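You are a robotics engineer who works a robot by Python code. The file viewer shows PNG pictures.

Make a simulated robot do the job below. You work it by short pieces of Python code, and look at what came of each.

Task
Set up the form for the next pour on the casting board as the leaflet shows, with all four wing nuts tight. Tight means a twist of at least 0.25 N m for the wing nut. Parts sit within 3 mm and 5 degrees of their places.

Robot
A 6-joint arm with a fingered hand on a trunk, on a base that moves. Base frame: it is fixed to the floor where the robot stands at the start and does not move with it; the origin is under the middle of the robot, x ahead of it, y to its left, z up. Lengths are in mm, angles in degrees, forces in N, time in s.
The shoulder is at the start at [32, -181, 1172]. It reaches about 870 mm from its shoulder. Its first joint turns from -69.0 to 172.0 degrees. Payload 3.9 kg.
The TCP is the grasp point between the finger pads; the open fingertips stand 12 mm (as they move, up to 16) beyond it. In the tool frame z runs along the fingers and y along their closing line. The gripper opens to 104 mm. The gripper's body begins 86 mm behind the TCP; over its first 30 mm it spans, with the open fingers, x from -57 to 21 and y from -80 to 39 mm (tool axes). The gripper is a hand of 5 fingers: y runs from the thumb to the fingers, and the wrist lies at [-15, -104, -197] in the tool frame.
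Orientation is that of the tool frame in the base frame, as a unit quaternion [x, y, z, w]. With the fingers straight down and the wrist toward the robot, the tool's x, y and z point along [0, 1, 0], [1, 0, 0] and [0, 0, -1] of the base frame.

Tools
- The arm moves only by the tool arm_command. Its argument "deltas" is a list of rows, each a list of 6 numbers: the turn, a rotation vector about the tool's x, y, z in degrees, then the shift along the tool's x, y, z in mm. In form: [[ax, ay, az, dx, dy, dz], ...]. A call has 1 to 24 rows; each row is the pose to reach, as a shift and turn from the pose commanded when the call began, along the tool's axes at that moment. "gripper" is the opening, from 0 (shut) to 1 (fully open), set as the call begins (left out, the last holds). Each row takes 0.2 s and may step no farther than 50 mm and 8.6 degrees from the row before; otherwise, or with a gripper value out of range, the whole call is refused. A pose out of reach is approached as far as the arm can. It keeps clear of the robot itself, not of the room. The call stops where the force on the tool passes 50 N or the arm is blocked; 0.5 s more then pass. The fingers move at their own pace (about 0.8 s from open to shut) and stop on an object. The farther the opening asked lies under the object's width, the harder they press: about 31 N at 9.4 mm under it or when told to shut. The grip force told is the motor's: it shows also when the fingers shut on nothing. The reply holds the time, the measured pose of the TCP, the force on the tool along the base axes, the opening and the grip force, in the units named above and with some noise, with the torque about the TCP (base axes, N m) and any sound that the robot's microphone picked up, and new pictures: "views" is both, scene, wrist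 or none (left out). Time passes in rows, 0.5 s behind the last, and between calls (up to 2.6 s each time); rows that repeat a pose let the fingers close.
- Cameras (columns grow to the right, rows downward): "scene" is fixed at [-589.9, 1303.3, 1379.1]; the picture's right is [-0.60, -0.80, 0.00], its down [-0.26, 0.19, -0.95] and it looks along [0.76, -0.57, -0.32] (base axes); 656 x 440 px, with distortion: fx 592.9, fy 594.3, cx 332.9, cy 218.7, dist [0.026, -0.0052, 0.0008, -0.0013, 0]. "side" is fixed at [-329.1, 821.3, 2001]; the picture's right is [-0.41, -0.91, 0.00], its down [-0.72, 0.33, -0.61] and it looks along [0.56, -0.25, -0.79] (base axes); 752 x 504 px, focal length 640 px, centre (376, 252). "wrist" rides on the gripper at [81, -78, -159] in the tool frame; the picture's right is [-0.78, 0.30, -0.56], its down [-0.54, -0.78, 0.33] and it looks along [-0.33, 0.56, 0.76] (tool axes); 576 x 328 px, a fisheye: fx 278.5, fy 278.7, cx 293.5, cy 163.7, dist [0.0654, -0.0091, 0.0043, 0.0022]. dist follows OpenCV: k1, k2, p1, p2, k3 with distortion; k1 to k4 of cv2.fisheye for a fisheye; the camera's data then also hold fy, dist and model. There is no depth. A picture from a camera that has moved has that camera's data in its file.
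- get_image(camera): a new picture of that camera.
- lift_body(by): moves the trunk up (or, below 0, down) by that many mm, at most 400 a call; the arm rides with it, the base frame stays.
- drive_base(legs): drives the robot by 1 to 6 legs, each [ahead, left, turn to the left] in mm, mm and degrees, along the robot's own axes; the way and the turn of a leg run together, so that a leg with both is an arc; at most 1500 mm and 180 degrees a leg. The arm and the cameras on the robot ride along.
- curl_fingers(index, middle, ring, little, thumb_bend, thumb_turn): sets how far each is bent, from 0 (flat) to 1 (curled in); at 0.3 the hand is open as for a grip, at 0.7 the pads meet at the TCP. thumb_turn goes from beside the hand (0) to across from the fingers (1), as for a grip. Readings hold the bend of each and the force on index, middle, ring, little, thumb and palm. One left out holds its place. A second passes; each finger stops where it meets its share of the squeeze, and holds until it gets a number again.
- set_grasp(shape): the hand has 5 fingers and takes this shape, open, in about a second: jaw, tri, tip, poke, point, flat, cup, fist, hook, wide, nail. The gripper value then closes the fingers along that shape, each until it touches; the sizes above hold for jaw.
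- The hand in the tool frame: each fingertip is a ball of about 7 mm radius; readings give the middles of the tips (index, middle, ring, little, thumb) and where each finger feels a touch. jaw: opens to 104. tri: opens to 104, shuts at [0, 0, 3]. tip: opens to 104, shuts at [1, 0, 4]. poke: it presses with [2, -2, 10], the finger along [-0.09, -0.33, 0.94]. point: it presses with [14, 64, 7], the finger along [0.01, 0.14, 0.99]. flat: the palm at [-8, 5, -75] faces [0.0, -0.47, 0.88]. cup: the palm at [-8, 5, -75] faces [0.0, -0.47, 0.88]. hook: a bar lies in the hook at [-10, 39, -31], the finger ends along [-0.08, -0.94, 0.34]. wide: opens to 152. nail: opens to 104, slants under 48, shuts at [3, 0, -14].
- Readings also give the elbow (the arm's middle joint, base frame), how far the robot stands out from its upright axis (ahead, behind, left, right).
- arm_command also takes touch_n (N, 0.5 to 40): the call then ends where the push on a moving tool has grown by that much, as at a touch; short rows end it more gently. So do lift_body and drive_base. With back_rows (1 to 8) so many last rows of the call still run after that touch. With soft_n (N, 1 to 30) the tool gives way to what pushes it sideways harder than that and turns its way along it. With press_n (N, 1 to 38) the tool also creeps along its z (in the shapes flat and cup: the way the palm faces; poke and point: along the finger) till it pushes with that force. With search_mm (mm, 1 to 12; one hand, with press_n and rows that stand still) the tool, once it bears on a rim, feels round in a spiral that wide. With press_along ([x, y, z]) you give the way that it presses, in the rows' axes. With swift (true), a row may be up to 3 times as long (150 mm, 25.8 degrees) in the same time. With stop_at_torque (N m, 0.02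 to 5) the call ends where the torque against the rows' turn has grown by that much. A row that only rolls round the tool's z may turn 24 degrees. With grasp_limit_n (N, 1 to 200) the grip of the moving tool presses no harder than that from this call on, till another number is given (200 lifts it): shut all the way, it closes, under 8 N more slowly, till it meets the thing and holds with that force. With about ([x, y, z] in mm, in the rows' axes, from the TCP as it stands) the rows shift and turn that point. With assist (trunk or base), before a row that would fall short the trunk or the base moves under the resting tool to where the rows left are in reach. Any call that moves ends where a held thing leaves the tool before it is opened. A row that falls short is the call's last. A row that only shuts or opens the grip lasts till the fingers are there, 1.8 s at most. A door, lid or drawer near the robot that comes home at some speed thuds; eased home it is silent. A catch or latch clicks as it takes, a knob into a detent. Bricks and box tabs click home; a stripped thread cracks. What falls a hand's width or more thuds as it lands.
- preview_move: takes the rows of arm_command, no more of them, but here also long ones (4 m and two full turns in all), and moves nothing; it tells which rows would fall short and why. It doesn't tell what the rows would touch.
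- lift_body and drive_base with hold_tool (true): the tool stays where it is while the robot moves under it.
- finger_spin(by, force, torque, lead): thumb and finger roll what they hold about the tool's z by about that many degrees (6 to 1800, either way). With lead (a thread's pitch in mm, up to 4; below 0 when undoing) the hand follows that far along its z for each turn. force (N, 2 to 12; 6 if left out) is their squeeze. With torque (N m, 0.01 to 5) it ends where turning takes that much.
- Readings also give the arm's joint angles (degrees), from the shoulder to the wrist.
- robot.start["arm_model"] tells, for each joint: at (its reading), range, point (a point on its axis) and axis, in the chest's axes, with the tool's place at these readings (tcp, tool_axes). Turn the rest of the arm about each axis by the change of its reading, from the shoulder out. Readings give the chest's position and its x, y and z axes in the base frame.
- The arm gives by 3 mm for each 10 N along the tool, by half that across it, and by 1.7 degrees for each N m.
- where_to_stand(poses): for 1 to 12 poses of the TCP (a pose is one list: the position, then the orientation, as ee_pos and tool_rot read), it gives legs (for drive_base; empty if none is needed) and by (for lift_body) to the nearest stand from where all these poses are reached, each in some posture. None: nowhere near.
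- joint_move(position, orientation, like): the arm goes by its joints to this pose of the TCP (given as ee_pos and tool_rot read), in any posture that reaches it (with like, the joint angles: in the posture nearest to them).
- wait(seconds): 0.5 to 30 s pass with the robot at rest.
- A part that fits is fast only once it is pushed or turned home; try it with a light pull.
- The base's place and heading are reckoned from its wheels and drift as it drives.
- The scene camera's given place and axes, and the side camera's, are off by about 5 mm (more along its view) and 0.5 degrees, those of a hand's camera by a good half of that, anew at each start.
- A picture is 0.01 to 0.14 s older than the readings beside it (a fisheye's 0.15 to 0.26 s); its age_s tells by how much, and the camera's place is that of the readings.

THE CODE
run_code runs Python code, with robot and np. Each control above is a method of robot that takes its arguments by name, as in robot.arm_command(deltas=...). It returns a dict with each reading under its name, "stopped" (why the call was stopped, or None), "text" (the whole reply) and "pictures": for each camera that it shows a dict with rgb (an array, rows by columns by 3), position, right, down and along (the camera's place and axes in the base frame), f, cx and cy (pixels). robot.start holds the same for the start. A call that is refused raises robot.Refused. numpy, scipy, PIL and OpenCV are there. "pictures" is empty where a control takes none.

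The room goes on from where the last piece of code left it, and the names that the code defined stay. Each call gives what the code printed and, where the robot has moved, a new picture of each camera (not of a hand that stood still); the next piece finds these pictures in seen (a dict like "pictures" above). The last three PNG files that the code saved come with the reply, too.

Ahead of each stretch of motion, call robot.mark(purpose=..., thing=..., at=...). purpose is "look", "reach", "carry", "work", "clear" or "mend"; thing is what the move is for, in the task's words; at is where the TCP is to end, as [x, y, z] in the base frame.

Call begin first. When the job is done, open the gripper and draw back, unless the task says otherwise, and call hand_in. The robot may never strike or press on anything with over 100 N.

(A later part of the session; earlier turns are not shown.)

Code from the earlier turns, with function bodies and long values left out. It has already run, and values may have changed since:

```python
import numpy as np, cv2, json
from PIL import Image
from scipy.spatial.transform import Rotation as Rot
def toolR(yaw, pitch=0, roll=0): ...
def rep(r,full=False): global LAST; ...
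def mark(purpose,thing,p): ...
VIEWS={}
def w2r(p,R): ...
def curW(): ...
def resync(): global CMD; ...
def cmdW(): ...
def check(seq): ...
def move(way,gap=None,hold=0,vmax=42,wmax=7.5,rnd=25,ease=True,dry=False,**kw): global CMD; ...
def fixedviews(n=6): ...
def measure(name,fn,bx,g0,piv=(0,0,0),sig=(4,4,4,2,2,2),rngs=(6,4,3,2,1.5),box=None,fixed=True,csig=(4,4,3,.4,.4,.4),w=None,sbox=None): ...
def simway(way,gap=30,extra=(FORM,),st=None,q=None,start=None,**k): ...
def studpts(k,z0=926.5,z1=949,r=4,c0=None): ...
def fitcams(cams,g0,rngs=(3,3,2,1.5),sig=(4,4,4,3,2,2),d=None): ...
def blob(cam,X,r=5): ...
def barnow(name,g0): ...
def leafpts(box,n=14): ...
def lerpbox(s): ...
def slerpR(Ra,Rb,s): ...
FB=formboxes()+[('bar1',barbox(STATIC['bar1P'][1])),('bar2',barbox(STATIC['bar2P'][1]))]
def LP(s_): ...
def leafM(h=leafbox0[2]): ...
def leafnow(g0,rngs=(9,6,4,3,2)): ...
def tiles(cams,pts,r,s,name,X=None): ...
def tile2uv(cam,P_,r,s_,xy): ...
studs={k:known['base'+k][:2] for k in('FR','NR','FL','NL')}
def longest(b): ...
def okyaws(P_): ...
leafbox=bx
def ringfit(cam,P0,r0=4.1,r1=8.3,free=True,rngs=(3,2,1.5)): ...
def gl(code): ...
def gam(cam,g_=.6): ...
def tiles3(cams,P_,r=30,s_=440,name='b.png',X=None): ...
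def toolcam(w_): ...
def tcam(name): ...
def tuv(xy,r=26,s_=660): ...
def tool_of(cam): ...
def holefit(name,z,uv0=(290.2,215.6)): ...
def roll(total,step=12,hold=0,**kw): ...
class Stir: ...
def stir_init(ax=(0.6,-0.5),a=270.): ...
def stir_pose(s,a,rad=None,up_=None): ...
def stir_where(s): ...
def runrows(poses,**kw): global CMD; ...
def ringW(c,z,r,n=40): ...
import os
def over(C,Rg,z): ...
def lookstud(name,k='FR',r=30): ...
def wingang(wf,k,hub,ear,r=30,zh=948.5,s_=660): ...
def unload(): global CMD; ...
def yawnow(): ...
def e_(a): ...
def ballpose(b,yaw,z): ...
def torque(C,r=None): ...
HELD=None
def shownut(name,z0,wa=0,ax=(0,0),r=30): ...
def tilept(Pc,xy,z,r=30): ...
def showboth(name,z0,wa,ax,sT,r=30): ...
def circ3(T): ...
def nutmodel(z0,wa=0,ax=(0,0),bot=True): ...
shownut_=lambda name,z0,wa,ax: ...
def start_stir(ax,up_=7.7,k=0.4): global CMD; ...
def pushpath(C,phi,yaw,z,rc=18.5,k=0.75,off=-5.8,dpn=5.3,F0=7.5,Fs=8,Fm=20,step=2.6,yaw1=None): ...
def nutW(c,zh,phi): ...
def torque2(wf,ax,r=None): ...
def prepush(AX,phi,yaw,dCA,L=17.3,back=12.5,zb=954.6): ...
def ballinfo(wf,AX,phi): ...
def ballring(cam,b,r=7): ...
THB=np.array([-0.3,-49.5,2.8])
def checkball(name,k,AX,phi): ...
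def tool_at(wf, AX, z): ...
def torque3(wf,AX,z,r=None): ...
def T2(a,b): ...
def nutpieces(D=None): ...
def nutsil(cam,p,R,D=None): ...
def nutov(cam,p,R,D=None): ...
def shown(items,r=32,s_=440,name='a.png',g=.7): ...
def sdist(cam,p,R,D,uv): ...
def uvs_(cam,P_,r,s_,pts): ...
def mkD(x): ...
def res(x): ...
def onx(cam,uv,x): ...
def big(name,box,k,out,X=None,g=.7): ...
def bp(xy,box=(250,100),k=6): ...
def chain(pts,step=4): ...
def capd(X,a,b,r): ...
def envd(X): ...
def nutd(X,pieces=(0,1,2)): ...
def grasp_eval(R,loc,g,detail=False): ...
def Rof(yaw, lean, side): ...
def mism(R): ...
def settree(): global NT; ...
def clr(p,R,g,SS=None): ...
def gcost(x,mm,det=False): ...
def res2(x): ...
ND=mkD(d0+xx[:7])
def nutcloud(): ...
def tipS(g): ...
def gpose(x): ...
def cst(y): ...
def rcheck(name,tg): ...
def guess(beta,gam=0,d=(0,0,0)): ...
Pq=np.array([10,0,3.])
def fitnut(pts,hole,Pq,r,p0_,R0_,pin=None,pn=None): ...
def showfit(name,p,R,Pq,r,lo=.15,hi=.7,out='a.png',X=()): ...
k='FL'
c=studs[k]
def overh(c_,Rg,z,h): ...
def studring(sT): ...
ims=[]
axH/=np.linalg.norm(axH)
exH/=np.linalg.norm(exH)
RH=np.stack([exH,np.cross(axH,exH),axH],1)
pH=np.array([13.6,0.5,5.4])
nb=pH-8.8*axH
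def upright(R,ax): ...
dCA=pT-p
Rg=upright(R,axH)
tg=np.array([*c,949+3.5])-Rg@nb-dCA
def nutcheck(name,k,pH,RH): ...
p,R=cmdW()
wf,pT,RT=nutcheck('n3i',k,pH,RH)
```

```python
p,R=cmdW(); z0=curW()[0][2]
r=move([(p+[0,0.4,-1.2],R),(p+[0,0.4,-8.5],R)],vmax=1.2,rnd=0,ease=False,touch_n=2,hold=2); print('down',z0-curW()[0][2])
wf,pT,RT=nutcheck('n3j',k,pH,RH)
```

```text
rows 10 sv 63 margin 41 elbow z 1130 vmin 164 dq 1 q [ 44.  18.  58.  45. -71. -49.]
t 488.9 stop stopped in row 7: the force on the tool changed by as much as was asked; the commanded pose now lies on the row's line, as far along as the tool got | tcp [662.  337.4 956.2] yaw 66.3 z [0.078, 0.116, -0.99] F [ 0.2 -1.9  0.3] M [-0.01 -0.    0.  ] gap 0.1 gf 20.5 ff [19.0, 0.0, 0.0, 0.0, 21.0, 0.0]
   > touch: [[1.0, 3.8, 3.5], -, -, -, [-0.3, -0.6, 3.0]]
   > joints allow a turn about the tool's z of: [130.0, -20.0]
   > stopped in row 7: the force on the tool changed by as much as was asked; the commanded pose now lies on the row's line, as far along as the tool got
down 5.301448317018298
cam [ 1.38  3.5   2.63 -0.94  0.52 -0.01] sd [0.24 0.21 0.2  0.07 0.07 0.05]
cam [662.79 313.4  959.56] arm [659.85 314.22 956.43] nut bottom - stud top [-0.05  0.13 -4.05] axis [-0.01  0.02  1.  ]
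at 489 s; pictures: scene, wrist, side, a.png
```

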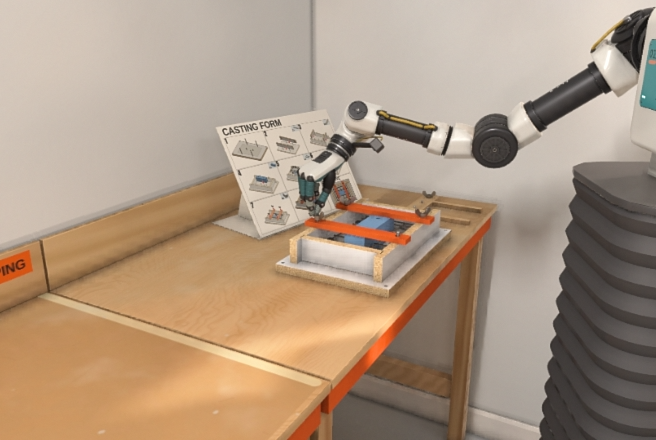

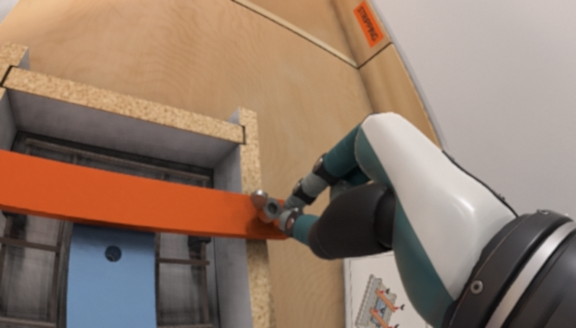

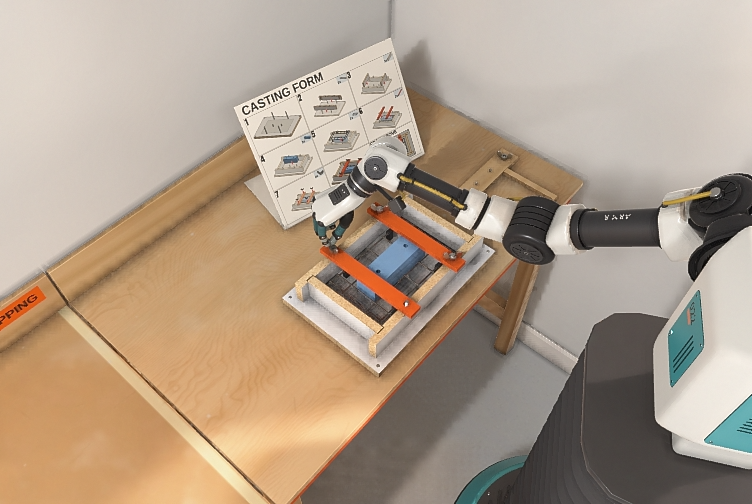

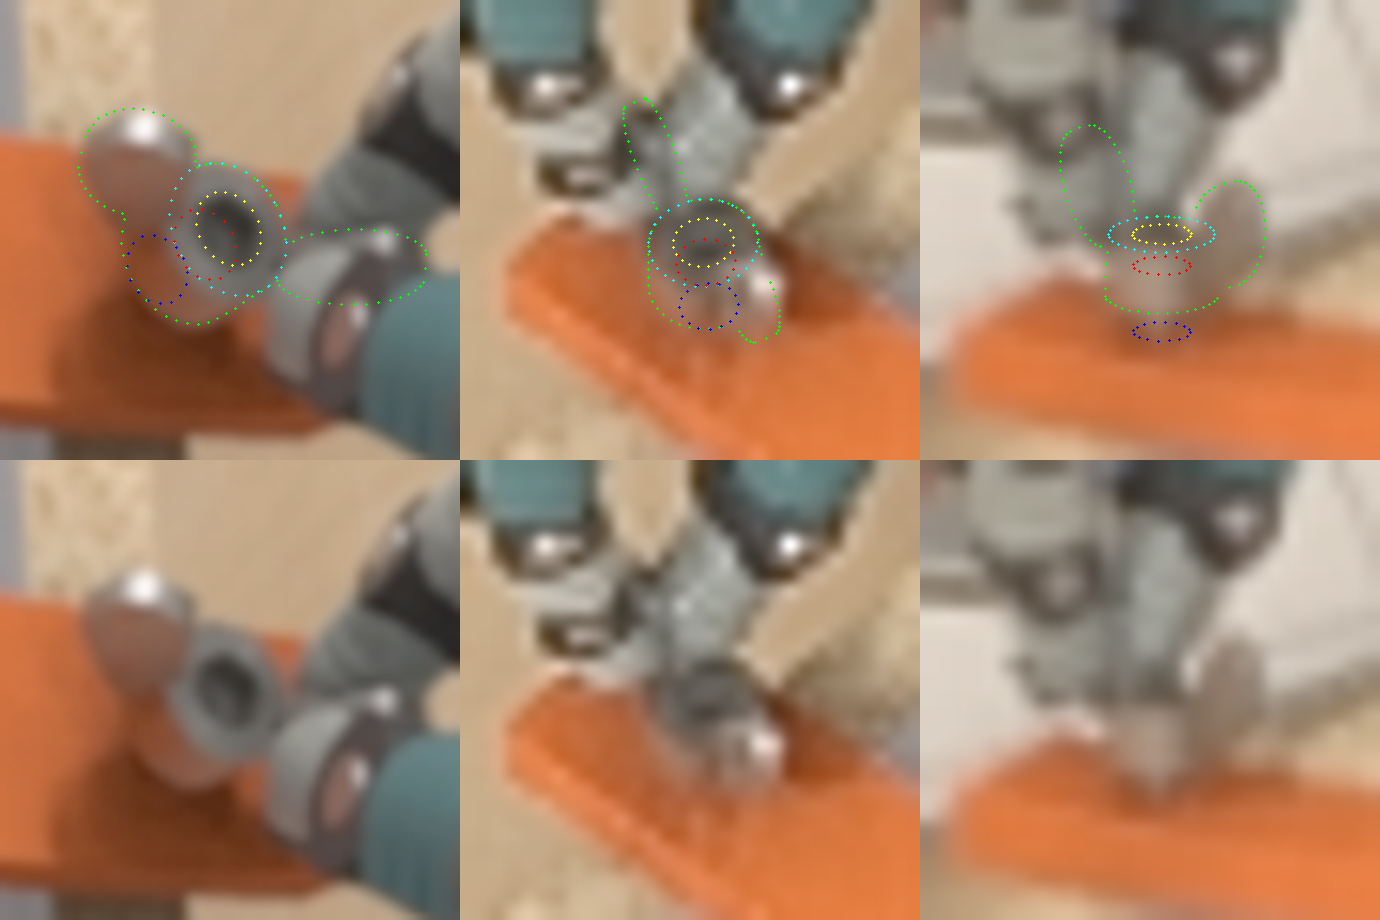

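```python
def swing(total,axis_up,pt,step=8.2,**kw):
    n=int(np.ceil(total/step)); a=np.linspace(0,total,n+1)[1:]; dn=-axis_up/np.linalg.norm(axis_up)
    rows=[[*map(float,dn*x),0,0,0] for x in a]; rows+=[rows[-1]]
    p,R=cmdW(); seq=[]
    for x in a: R2=R@Rot.from_rotvec(np.radians(dn*x)).as_matrix(); seq.append(w2r(p+R@pt-R2@pt,R2))
    c_=check(seq); print(c_); assert 'FAIL' not in c_
    r=rep(robot.arm_command(deltas=rows,about=[float(x) for x in pt],press_along=[float(x) for x in dn],**kw)); resync(); return r
pA,RA=curW(); up_t=RA.T@np.array([0,0,1.]); print(up_t)
mark('work','wing nut 3: start it on its thread',overh(c,toolR(-35),956,pH))
r=swing(100,up_t,pH-4*axH,press_n=1.5,soft_n=3,stop_at_torque=.2); print(r['fingertips'])
wf,pT,RT=nutcheck('n3k',k,pH,RH)
```

```text
[-0.03  0.14 -0.99]
rows 13 sv 77 margin 18 elbow z 1072 vmin 164 dq 10 q [ 42.  -5.  52. -45. -76.  69.]
t 492.0 stop None | tcp [641.8 331.  956.2] yaw -33.9 z [0.103, -0.096, -0.99] F [ 1.1 -4.4  2.1] M [-0.03 -0.01  0.01] gap 0.1 gf 20.2 ff [21.8, 0.0, 0.1, 0.1, 19.3, 0.0]
   > touch: [[1.1, 3.4, 4.3], -, -, -, [1.2, -0.4, 3.3]]
   > joints allow a turn about the tool's z of: [30.0, -130.0]
[[1.2, 7.7, 3.5], [-8.6, -3.4, -58.4], [-24.7, -4.2, -66.6], [-37.0, -4.9, -71.3], [-0.7, -5.5, 2.9]]
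cam [ 2.45  0.23  2.32  0.52 -0.66 -1.13] sd [0.48 0.24 0.22 0.12 0.07 0.07]
cam [643.7  309.59 958.1 ] arm [639.56 308.19 956.41] nut bottom - stud top [ 0.74  0.14 -5.29] axis [ 0.01 -0.    1.  ]
at 492 s; pictures: scene, wrist, side, a.png
```

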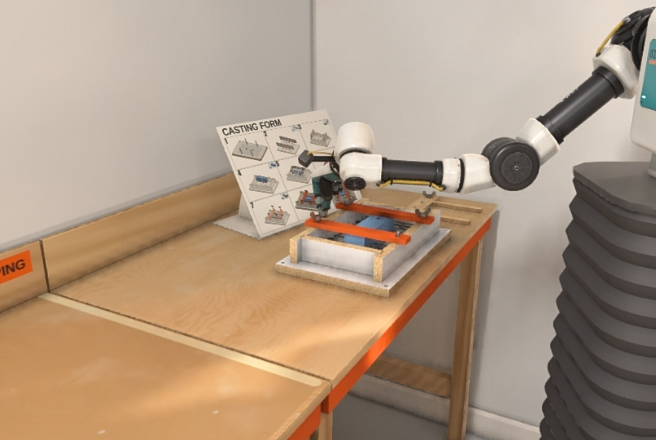

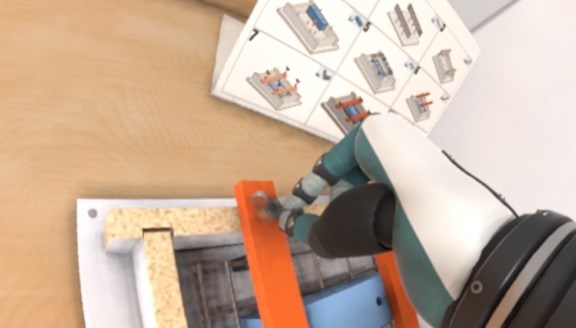

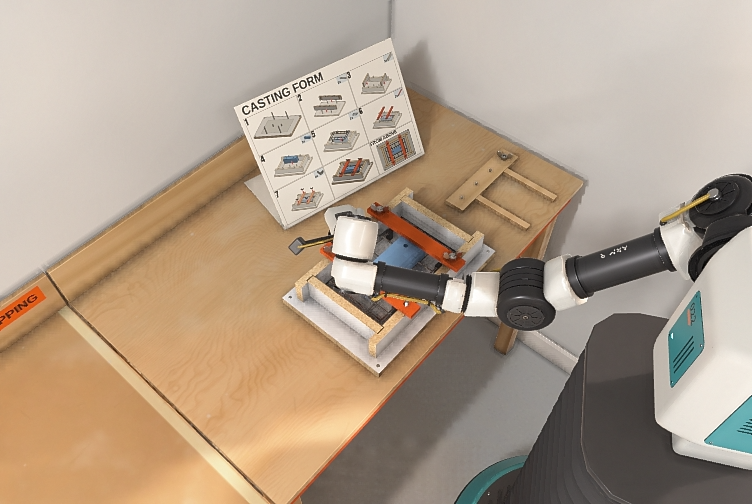

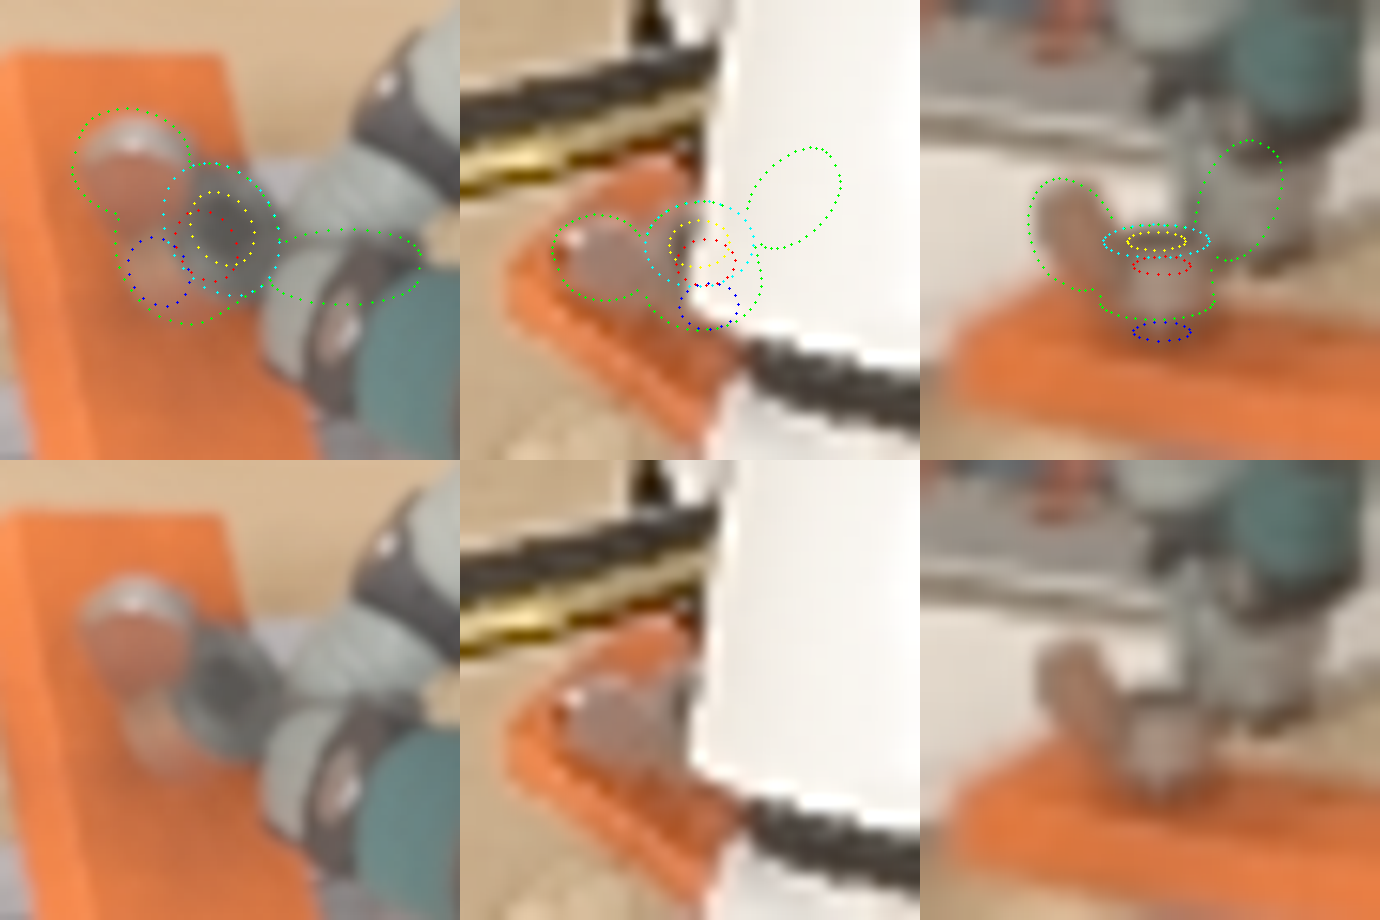

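```python
import inspect
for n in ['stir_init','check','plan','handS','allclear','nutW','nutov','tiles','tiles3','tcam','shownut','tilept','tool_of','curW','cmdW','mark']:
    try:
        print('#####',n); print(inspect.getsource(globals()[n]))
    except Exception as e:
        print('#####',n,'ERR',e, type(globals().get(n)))
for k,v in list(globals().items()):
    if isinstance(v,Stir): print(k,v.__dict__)
print(studs, pH, axH, curW(), cmdW(), THB, FB, HELD if 'HELD' in globals() else None)
print(ND if not hasattr(ND,'shape') else ND.shape)
```

```text
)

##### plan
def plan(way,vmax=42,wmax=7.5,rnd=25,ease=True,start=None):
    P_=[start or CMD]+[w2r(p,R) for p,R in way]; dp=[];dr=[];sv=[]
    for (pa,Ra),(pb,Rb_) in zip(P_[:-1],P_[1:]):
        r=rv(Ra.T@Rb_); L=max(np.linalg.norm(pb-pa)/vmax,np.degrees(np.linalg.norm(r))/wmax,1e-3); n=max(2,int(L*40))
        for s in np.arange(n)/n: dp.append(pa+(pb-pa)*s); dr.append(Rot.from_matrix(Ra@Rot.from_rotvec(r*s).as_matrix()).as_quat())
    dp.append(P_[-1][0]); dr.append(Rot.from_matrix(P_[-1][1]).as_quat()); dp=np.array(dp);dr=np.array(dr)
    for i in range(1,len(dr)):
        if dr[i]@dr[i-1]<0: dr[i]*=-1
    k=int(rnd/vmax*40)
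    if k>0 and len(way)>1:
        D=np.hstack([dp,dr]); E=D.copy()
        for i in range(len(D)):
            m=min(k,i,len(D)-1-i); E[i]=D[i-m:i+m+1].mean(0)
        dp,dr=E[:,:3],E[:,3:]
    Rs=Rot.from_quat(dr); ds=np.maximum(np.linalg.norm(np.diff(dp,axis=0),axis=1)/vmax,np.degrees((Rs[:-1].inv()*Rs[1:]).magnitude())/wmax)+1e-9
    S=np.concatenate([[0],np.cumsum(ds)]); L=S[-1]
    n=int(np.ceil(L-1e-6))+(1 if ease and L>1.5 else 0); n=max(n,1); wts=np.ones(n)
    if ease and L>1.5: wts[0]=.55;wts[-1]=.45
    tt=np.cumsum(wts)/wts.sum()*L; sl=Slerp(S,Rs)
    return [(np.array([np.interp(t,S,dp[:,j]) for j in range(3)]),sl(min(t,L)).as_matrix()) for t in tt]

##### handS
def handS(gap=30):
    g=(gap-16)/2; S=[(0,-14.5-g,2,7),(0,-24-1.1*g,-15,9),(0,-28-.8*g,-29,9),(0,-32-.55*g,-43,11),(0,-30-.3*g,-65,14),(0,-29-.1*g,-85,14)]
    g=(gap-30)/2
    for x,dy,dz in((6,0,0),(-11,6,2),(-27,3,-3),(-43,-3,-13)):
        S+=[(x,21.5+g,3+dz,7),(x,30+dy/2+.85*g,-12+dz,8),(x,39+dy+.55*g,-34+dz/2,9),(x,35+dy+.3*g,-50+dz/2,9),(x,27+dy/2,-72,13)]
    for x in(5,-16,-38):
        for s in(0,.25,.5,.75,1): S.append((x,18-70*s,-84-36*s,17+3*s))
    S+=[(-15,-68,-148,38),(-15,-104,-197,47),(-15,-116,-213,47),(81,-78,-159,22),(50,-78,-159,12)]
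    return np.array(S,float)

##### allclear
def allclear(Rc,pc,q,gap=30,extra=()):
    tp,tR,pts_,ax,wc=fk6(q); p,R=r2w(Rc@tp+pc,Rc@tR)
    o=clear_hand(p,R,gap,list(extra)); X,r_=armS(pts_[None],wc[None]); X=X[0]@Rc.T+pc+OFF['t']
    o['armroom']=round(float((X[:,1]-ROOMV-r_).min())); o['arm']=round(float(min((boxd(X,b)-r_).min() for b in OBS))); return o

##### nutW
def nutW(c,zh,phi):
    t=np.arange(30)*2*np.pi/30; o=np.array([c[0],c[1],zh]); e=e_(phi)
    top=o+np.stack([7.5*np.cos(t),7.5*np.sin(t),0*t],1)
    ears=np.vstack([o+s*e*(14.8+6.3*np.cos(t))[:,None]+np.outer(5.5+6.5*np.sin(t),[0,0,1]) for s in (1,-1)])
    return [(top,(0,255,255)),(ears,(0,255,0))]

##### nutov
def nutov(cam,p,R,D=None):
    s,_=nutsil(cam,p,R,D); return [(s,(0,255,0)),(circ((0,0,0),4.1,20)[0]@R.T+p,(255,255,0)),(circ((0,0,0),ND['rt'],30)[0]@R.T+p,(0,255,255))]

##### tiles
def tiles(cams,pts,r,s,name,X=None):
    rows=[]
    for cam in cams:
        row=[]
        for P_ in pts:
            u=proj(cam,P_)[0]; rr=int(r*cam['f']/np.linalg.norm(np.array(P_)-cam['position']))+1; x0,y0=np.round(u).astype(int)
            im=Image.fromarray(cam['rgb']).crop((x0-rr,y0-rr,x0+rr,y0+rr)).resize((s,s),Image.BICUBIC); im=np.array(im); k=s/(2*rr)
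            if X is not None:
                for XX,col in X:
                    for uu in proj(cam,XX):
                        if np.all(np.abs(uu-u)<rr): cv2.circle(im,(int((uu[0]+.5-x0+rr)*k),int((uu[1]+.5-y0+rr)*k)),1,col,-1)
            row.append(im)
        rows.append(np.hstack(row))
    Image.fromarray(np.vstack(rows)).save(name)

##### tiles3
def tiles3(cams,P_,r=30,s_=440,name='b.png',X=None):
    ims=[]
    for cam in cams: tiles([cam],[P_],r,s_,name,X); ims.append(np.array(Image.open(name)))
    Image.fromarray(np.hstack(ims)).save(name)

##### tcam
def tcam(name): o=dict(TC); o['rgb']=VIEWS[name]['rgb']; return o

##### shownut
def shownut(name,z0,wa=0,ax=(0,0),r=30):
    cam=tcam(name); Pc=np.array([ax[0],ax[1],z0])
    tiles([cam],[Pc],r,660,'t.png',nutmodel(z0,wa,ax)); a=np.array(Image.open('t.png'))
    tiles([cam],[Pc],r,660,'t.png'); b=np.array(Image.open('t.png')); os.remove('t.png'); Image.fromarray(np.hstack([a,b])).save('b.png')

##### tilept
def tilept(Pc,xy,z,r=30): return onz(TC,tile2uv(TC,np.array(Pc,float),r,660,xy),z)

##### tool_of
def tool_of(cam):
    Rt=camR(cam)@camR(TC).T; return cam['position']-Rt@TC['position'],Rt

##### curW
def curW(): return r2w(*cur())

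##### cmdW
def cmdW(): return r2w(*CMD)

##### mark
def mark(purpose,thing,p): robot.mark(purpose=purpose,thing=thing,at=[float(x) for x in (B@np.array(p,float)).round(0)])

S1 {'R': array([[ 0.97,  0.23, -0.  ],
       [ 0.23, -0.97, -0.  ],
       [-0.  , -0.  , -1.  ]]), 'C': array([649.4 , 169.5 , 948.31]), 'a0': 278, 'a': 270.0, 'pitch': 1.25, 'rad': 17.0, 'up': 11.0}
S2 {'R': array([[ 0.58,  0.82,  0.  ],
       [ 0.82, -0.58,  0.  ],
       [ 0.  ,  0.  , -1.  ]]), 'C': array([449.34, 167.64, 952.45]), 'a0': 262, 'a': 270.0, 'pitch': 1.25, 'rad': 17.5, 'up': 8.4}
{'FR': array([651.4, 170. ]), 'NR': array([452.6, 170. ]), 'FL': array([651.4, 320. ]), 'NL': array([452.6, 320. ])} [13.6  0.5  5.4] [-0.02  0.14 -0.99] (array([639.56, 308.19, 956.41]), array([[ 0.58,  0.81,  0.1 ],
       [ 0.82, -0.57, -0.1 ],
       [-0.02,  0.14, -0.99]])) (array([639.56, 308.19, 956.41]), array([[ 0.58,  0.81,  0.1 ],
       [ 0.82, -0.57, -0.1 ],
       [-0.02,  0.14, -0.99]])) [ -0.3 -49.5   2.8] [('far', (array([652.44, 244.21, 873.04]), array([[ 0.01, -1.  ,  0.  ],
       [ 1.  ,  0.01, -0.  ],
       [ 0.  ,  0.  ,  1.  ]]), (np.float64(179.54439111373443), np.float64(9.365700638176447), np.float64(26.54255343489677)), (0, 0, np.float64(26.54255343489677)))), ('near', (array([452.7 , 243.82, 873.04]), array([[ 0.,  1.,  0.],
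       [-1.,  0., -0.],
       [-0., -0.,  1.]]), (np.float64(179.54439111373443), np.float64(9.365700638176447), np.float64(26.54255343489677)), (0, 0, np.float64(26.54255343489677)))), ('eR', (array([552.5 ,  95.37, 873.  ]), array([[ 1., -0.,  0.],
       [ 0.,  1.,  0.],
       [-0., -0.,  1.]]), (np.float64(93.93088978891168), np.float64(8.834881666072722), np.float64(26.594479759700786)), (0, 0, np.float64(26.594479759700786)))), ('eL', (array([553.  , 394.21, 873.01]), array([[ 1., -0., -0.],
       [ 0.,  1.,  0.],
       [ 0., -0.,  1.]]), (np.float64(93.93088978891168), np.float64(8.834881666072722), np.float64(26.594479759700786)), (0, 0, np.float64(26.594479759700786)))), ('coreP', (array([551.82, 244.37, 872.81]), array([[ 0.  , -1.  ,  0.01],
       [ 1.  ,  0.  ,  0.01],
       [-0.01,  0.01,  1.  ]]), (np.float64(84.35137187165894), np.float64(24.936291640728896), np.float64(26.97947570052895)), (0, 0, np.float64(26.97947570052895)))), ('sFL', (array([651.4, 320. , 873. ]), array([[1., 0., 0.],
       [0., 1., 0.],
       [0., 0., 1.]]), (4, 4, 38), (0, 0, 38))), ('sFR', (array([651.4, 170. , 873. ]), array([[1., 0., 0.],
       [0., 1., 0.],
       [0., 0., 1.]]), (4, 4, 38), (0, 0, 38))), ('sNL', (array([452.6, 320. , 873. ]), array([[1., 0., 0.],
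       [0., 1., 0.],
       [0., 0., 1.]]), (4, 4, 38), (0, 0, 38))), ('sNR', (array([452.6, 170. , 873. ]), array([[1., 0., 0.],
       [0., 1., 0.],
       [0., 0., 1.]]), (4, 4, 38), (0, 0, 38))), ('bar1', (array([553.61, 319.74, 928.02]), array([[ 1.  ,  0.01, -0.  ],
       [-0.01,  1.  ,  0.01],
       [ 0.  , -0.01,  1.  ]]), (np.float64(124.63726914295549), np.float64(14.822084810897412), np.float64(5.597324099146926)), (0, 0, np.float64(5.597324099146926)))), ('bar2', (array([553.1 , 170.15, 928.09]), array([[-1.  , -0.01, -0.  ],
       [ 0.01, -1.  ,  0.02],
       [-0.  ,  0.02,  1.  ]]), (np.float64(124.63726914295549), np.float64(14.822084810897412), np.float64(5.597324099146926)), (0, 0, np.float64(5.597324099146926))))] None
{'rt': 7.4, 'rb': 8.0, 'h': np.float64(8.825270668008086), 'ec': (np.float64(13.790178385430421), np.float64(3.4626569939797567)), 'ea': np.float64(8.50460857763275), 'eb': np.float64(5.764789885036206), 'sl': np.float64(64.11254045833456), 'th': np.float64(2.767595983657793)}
at 492 s; pictures: none, as the robot has not moved
```

```python
wf,_=measure('n3a',None,None,None); pT,RT=tool_of(wf); print(pT,RT, curW()[0])
fv=fixedviews(); c=studs['FL']
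X=nutW(c,952.5,61)+[(ringW(c,939.3,8),(255,0,0))]
ims=[]
for cam in (wf,fv[0],fv[1]):
    tiles([cam],[np.array([*c,956.])],40,460,'t.png',X); a=np.array(Image.open('t.png')); tiles([cam],[np.array([*c,956.])],40,460,'t.png'); ims.append(np.vstack([a,(255*(np.array(Image.open('t.png'))/255.)**.75).astype(np.uint8)]))
os.remove('t.png'); Image.fromarray(np.hstack(ims)).save('b.png')
```

```text
cam [ 2.32  0.27  2.33  0.56 -0.66 -1.12] sd [0.47 0.23 0.21 0.12 0.07 0.07]
[643.67 309.63 958.13] [[ 0.56  0.83  0.1 ]
 [ 0.83 -0.55 -0.09]
 [-0.02  0.13 -0.99]] [639.56 308.19 956.41]
at 492 s; pictures: a.png, b.png
```

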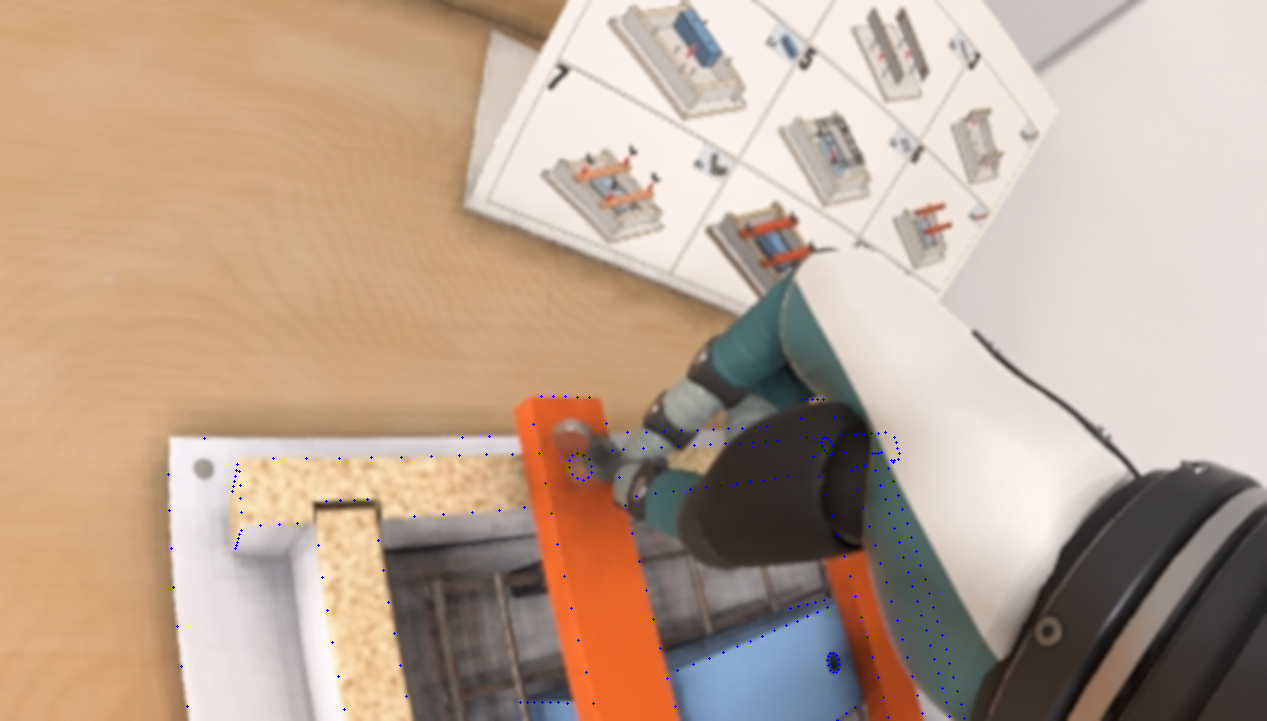

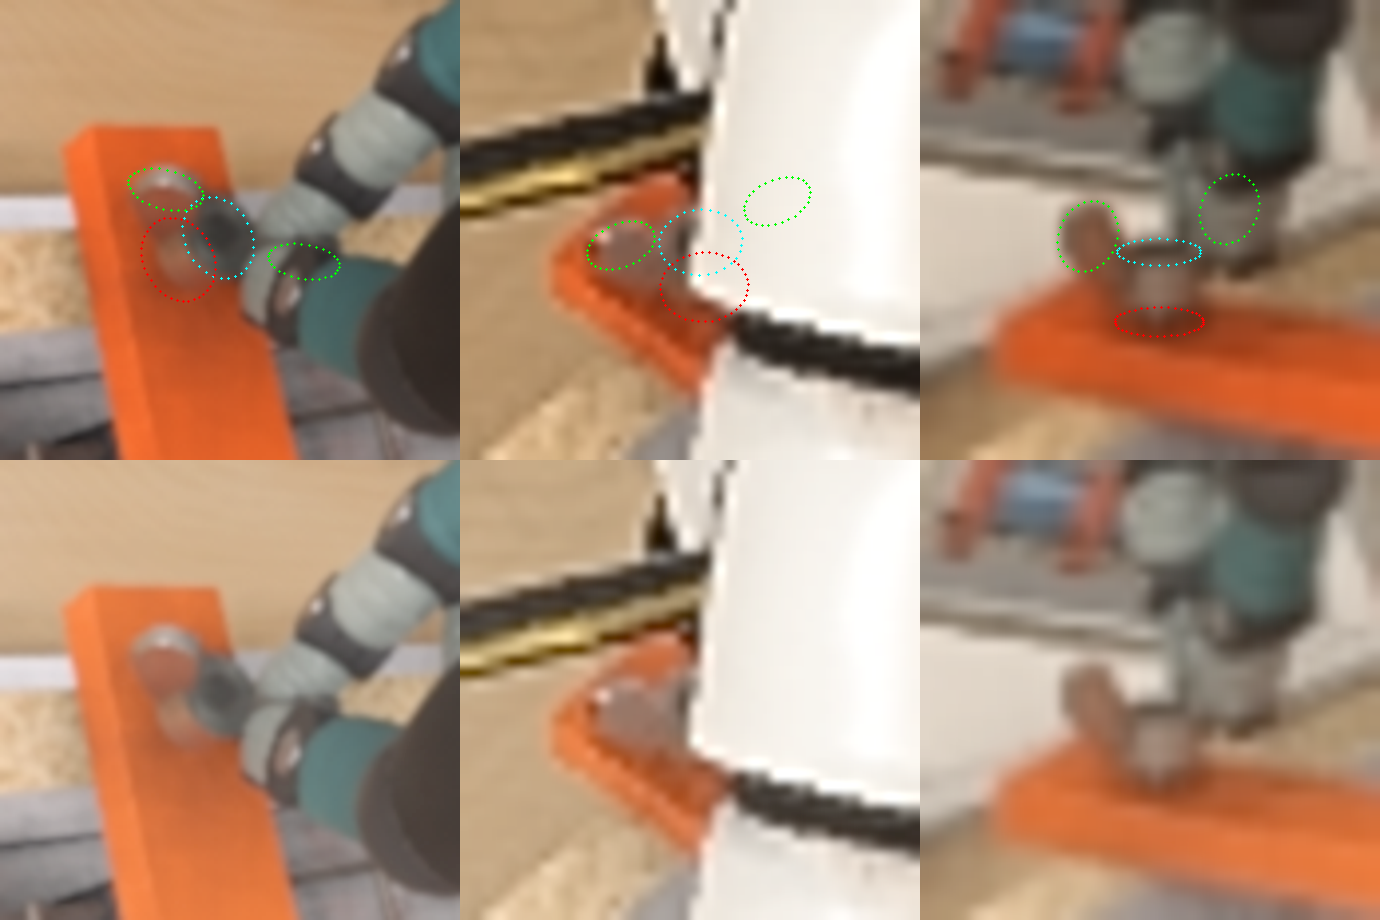

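```python
THB=np.array([0,-29,2.6])
S3=Stir(); S3.R=toolR(-35); S3.C=np.array([648.,318.5,950.8]); S3.a0=250; S3.pitch=1.25; S3.rad=17.5; S3.up=8.1
p,R=curW()
def midR(Ra,Rb,t): return Ra@Rot.from_rotvec(Rot.from_matrix(Ra.T@Rb).as_rotvec()*t).as_matrix()
p3,R3=stir_pose(S3,268,23,8.1)
rows=[(p,R),(p+[0,0,.7],R),((p+p3)/2+[0,0,.5],midR(R,R3,.6)),(p3,R3),stir_pose(S3,292,19),stir_pose(S3,318)]+[stir_pose(S3,a) for a in np.arange(345,345+30*18,30)]
print(len(rows),check([w2r(*x) for x in rows]))
for x in rows[:8]:
    th=x[0]+x[1]@THB-S3.C; ix=x[0]+x[1]@np.array([1,29,3])-S3.C
    print(x[0].round(1),'thumb rho %.1f ang %.0f z %.1f'%(np.hypot(*th[:2]),np.degrees(np.arctan2(th[1],th[0]))%360,th[2]),'index rho %.1f ang %.0f z %.1f'%(np.hypot(*ix[:2]),np.degrees(np.arctan2(ix[1],ix[0]))%360,ix[2]))
print(simway(rows[3:18],44,extra=FB)); print(leafbox)
```

```text
24 rows 24 sv 39 margin 19 elbow z 1108 vmin 258 dq 6 q [ 49.   2.  42. -32. -74.  66.]
[639.6 308.2 956.4] thumb rho 32.2 ang 169 z -1.0 index rho 30.7 ang 301 z 6.7
[639.6 308.2 957.1] thumb rho 32.2 ang 169 z -0.3 index rho 30.7 ang 301 z 7.4
[646.  311.3 958.2] thumb rho 27.2 ang 160 z 3.1 index rho 32.2 ang 314 z 6.0
[652.5 314.4 958.9] thumb rho 23.0 ang 147 z 5.5 index rho 35.0 ang 325 z 5.1
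[661.4 317.8 958.9] thumb rho 19.0 ang 123 z 5.5 index rho 41.2 ang 336 z 5.1
[669.6 319.2 958.9] thumb rho 17.5 ang 97 z 5.5 index rho 48.4 ang 342 z 5.1
[677.7 318.3 958.8] thumb rho 17.5 ang 70 z 5.4 index rho 56.4 ang 344 z 5.0
[685.2 313.1 958.7] thumb rho 17.5 ang 40 z 5.3 index rho 65.0 ang 341 z 4.9
({'leaf': 137, 'room': 557, 'table': 90, 'far': 22, 'near': 143, 'eR': 136, 'eL': 51, 'coreP': 42, 'sFL': 2, 'sFR': 62, 'sNL': 145, 'sNR': 196, 'bar1': 5, 'bar2': 56, 'armroom': 374, 'arm': 90, 'sv': 47, 'mg': 19, 'err': 0}, array([ 51.87,  -1.6 ,  37.11, -35.31, -73.84,  69.41]))
(array([855.44,  80.37, 988.68]), array([[ 0.2 , -0.85,  0.48],
       [ 0.98,  0.18, -0.1 ],
       [ 0.  ,  0.49,  0.87]]), (np.float64(211.4616065410015), 2, np.float64(150.58110921435463)), (0, 0, 0))
at 492 s; pictures: none, as the robot has not moved
```

```python
resync()
mark('work','wing nut',rows[-1][0])
r=runrows(rows,gripper=44/104,grasp_limit_n=200)
print(stir_where(S3)); wf=lookstud('n3b','FL',36)
```

```text
rows 24 sv 39 margin 19 elbow z 1108 vmin 258 dq 6 q [ 49.   2.  42. -32. -74.  66.]
t 498.9 stop None | tcp [680.5 310.2 955.3] yaw -33.9 z [-0.002, 0.006, -1.0] F [3.4 1.5 1.8] M [ 0.02  0.07 -0.09] gap 41.2 gf 0.1 ff [0.0, 0.0, 0.0, 0.0, 2.7, 0.0]
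   > touch: [-, -, -, -, [-2.7, -34.0, -3.2]]
   > joints allow a turn about the tool's z of: [20.0, -100.0]
(np.float64(123.32610869623292), np.float64(16.359248713111587), np.float64(4.8601476519578455))
cam [ 4.49  3.54 -0.64 -0.39  0.88  0.29] sd [0.34 0.34 0.3  0.09 0.1  0.06]
tool [680.55 287.62 956.85] -35.65734182273141 arm [677.8  286.67 955.56]
at 500 s; pictures: scene, wrist, side, a.png, b.png
```

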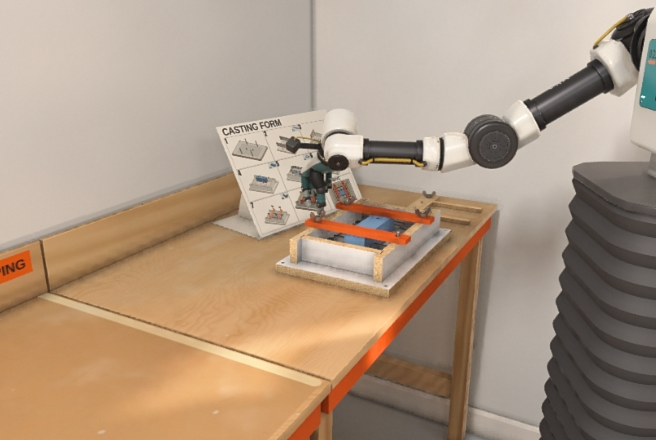

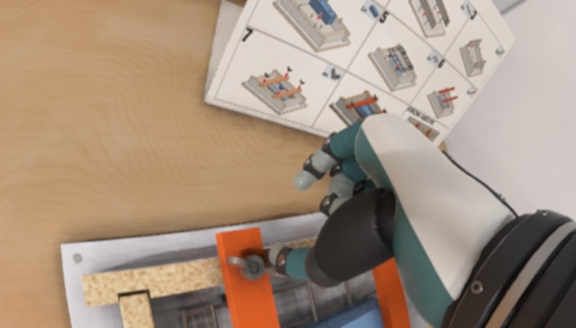

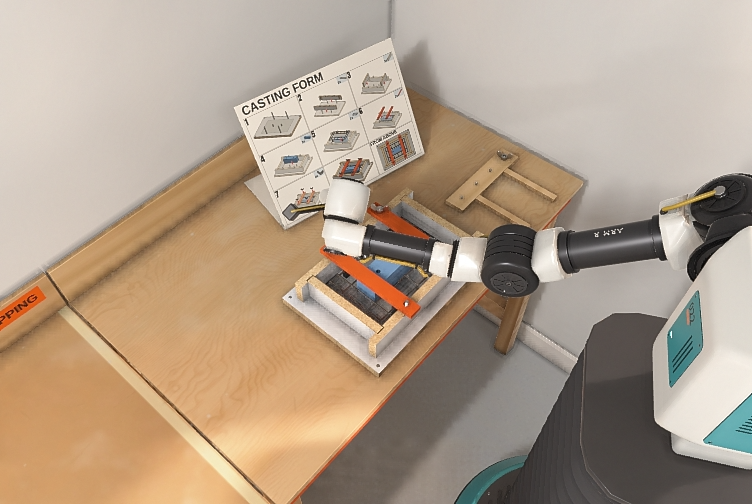

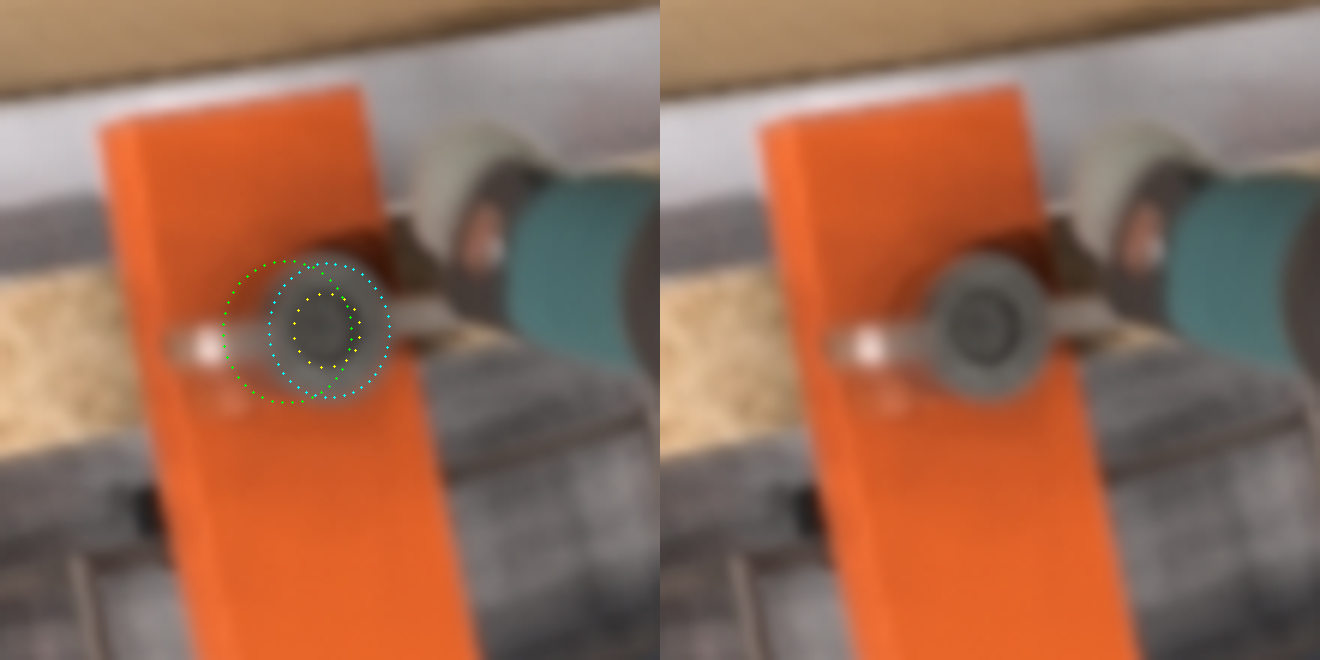

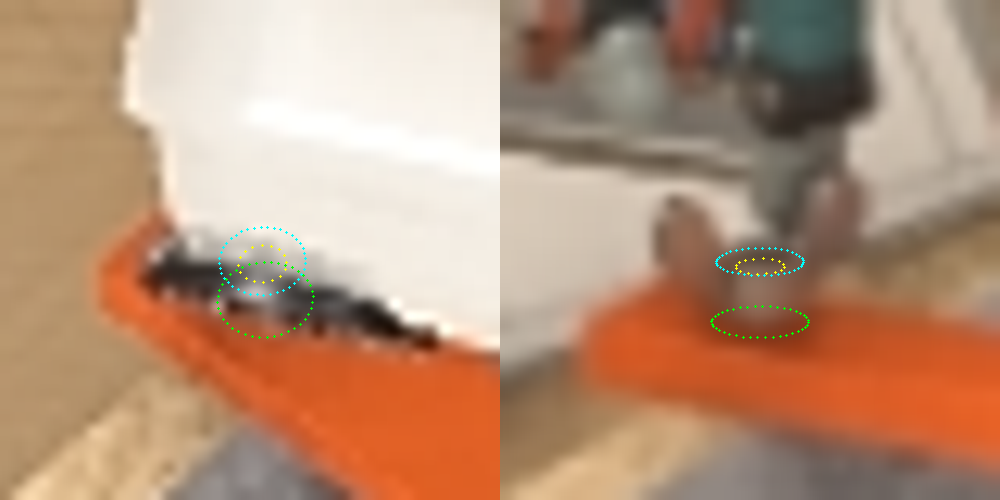

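```python
S3.up=9.0
rows=[stir_pose(S3,a) for a in np.arange(885,885+30*19,30)]
mark('work','wing nut',rows[-1][0])
r=runrows(rows); print(stir_where(S3))
F=np.array(r['wrist_force'])
if r['stopped'] is None and np.hypot(F[0],F[1])<6.5:
    a_=885+30*19
    rows=[stir_pose(S3,a) for a in np.arange(a_,a_+25*24,25)]
    r=runrows(rows,touch_n=8); print(stir_where(S3))
wf=lookstud('n3c','FL',36)
```

```text
rows 19 sv 40 margin 22 elbow z 1126 vmin 259 dq 5 q [ 54.  -1.  32. -35. -72.  70.]
t 504.2 stop None | tcp [680.1 344.5 954.1] yaw -33.7 z [-0.009, 0.004, -1.0] F [-1.7  0.  -0.9] M [0.04 0.02 0.02] gap 49.5 gf 0.1 ff [0.1, 0.1, 0.1, 0.0, 1.7, 0.0]
   > touch: [-, -, -, -, [1.3, -28.3, 2.5]]
   > joints allow a turn about the tool's z of: [10.0, -100.0]
(np.float64(343.10228226816344), np.float64(19.9409880358012), np.float64(3.7895730978009396))
rows 24 sv 37 margin 22 elbow z 1127 vmin 259 dq 5 q [ 46.  -0.  48. -34. -77.  66.]
t 509.1 stop stopped in row 14: the force on the tool changed by as much as was asked; the commanded pose now lies on the row's line, as far along as the tool got | tcp [664.9 338.9 950.8] yaw -32.9 z [-0.019, -0.006, -1.0] F [-5.7 -5.2  2.3] M [0.   0.03 0.21] gap 47.4 gf 0.2 ff [0.1, 0.0, 0.1, 0.0, 7.0, 0.0]
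   > touch: [-, -, -, -, [4.1, -29.1, 3.1]]
   > joints allow a turn about the tool's z of: [10.0, -100.0]
   > stopped in row 14: the force on the tool changed by as much as was asked; the commanded pose now lies on the row's line, as far along as the tool got
(np.float64(290.0561495729487), np.float64(16.224865039654507), np.float64(0.5784886776954181))
cam [ 7.48  0.72  2.11 -0.97  0.12  0.2 ] sd [0.35 0.31 0.25 0.09 0.08 0.06]
tool [666.56 317.04 952.63] -34.94918184437453 arm [662.75 315.58 951.03]
at 509 s; pictures: scene, wrist, side, a.png, b.png
```

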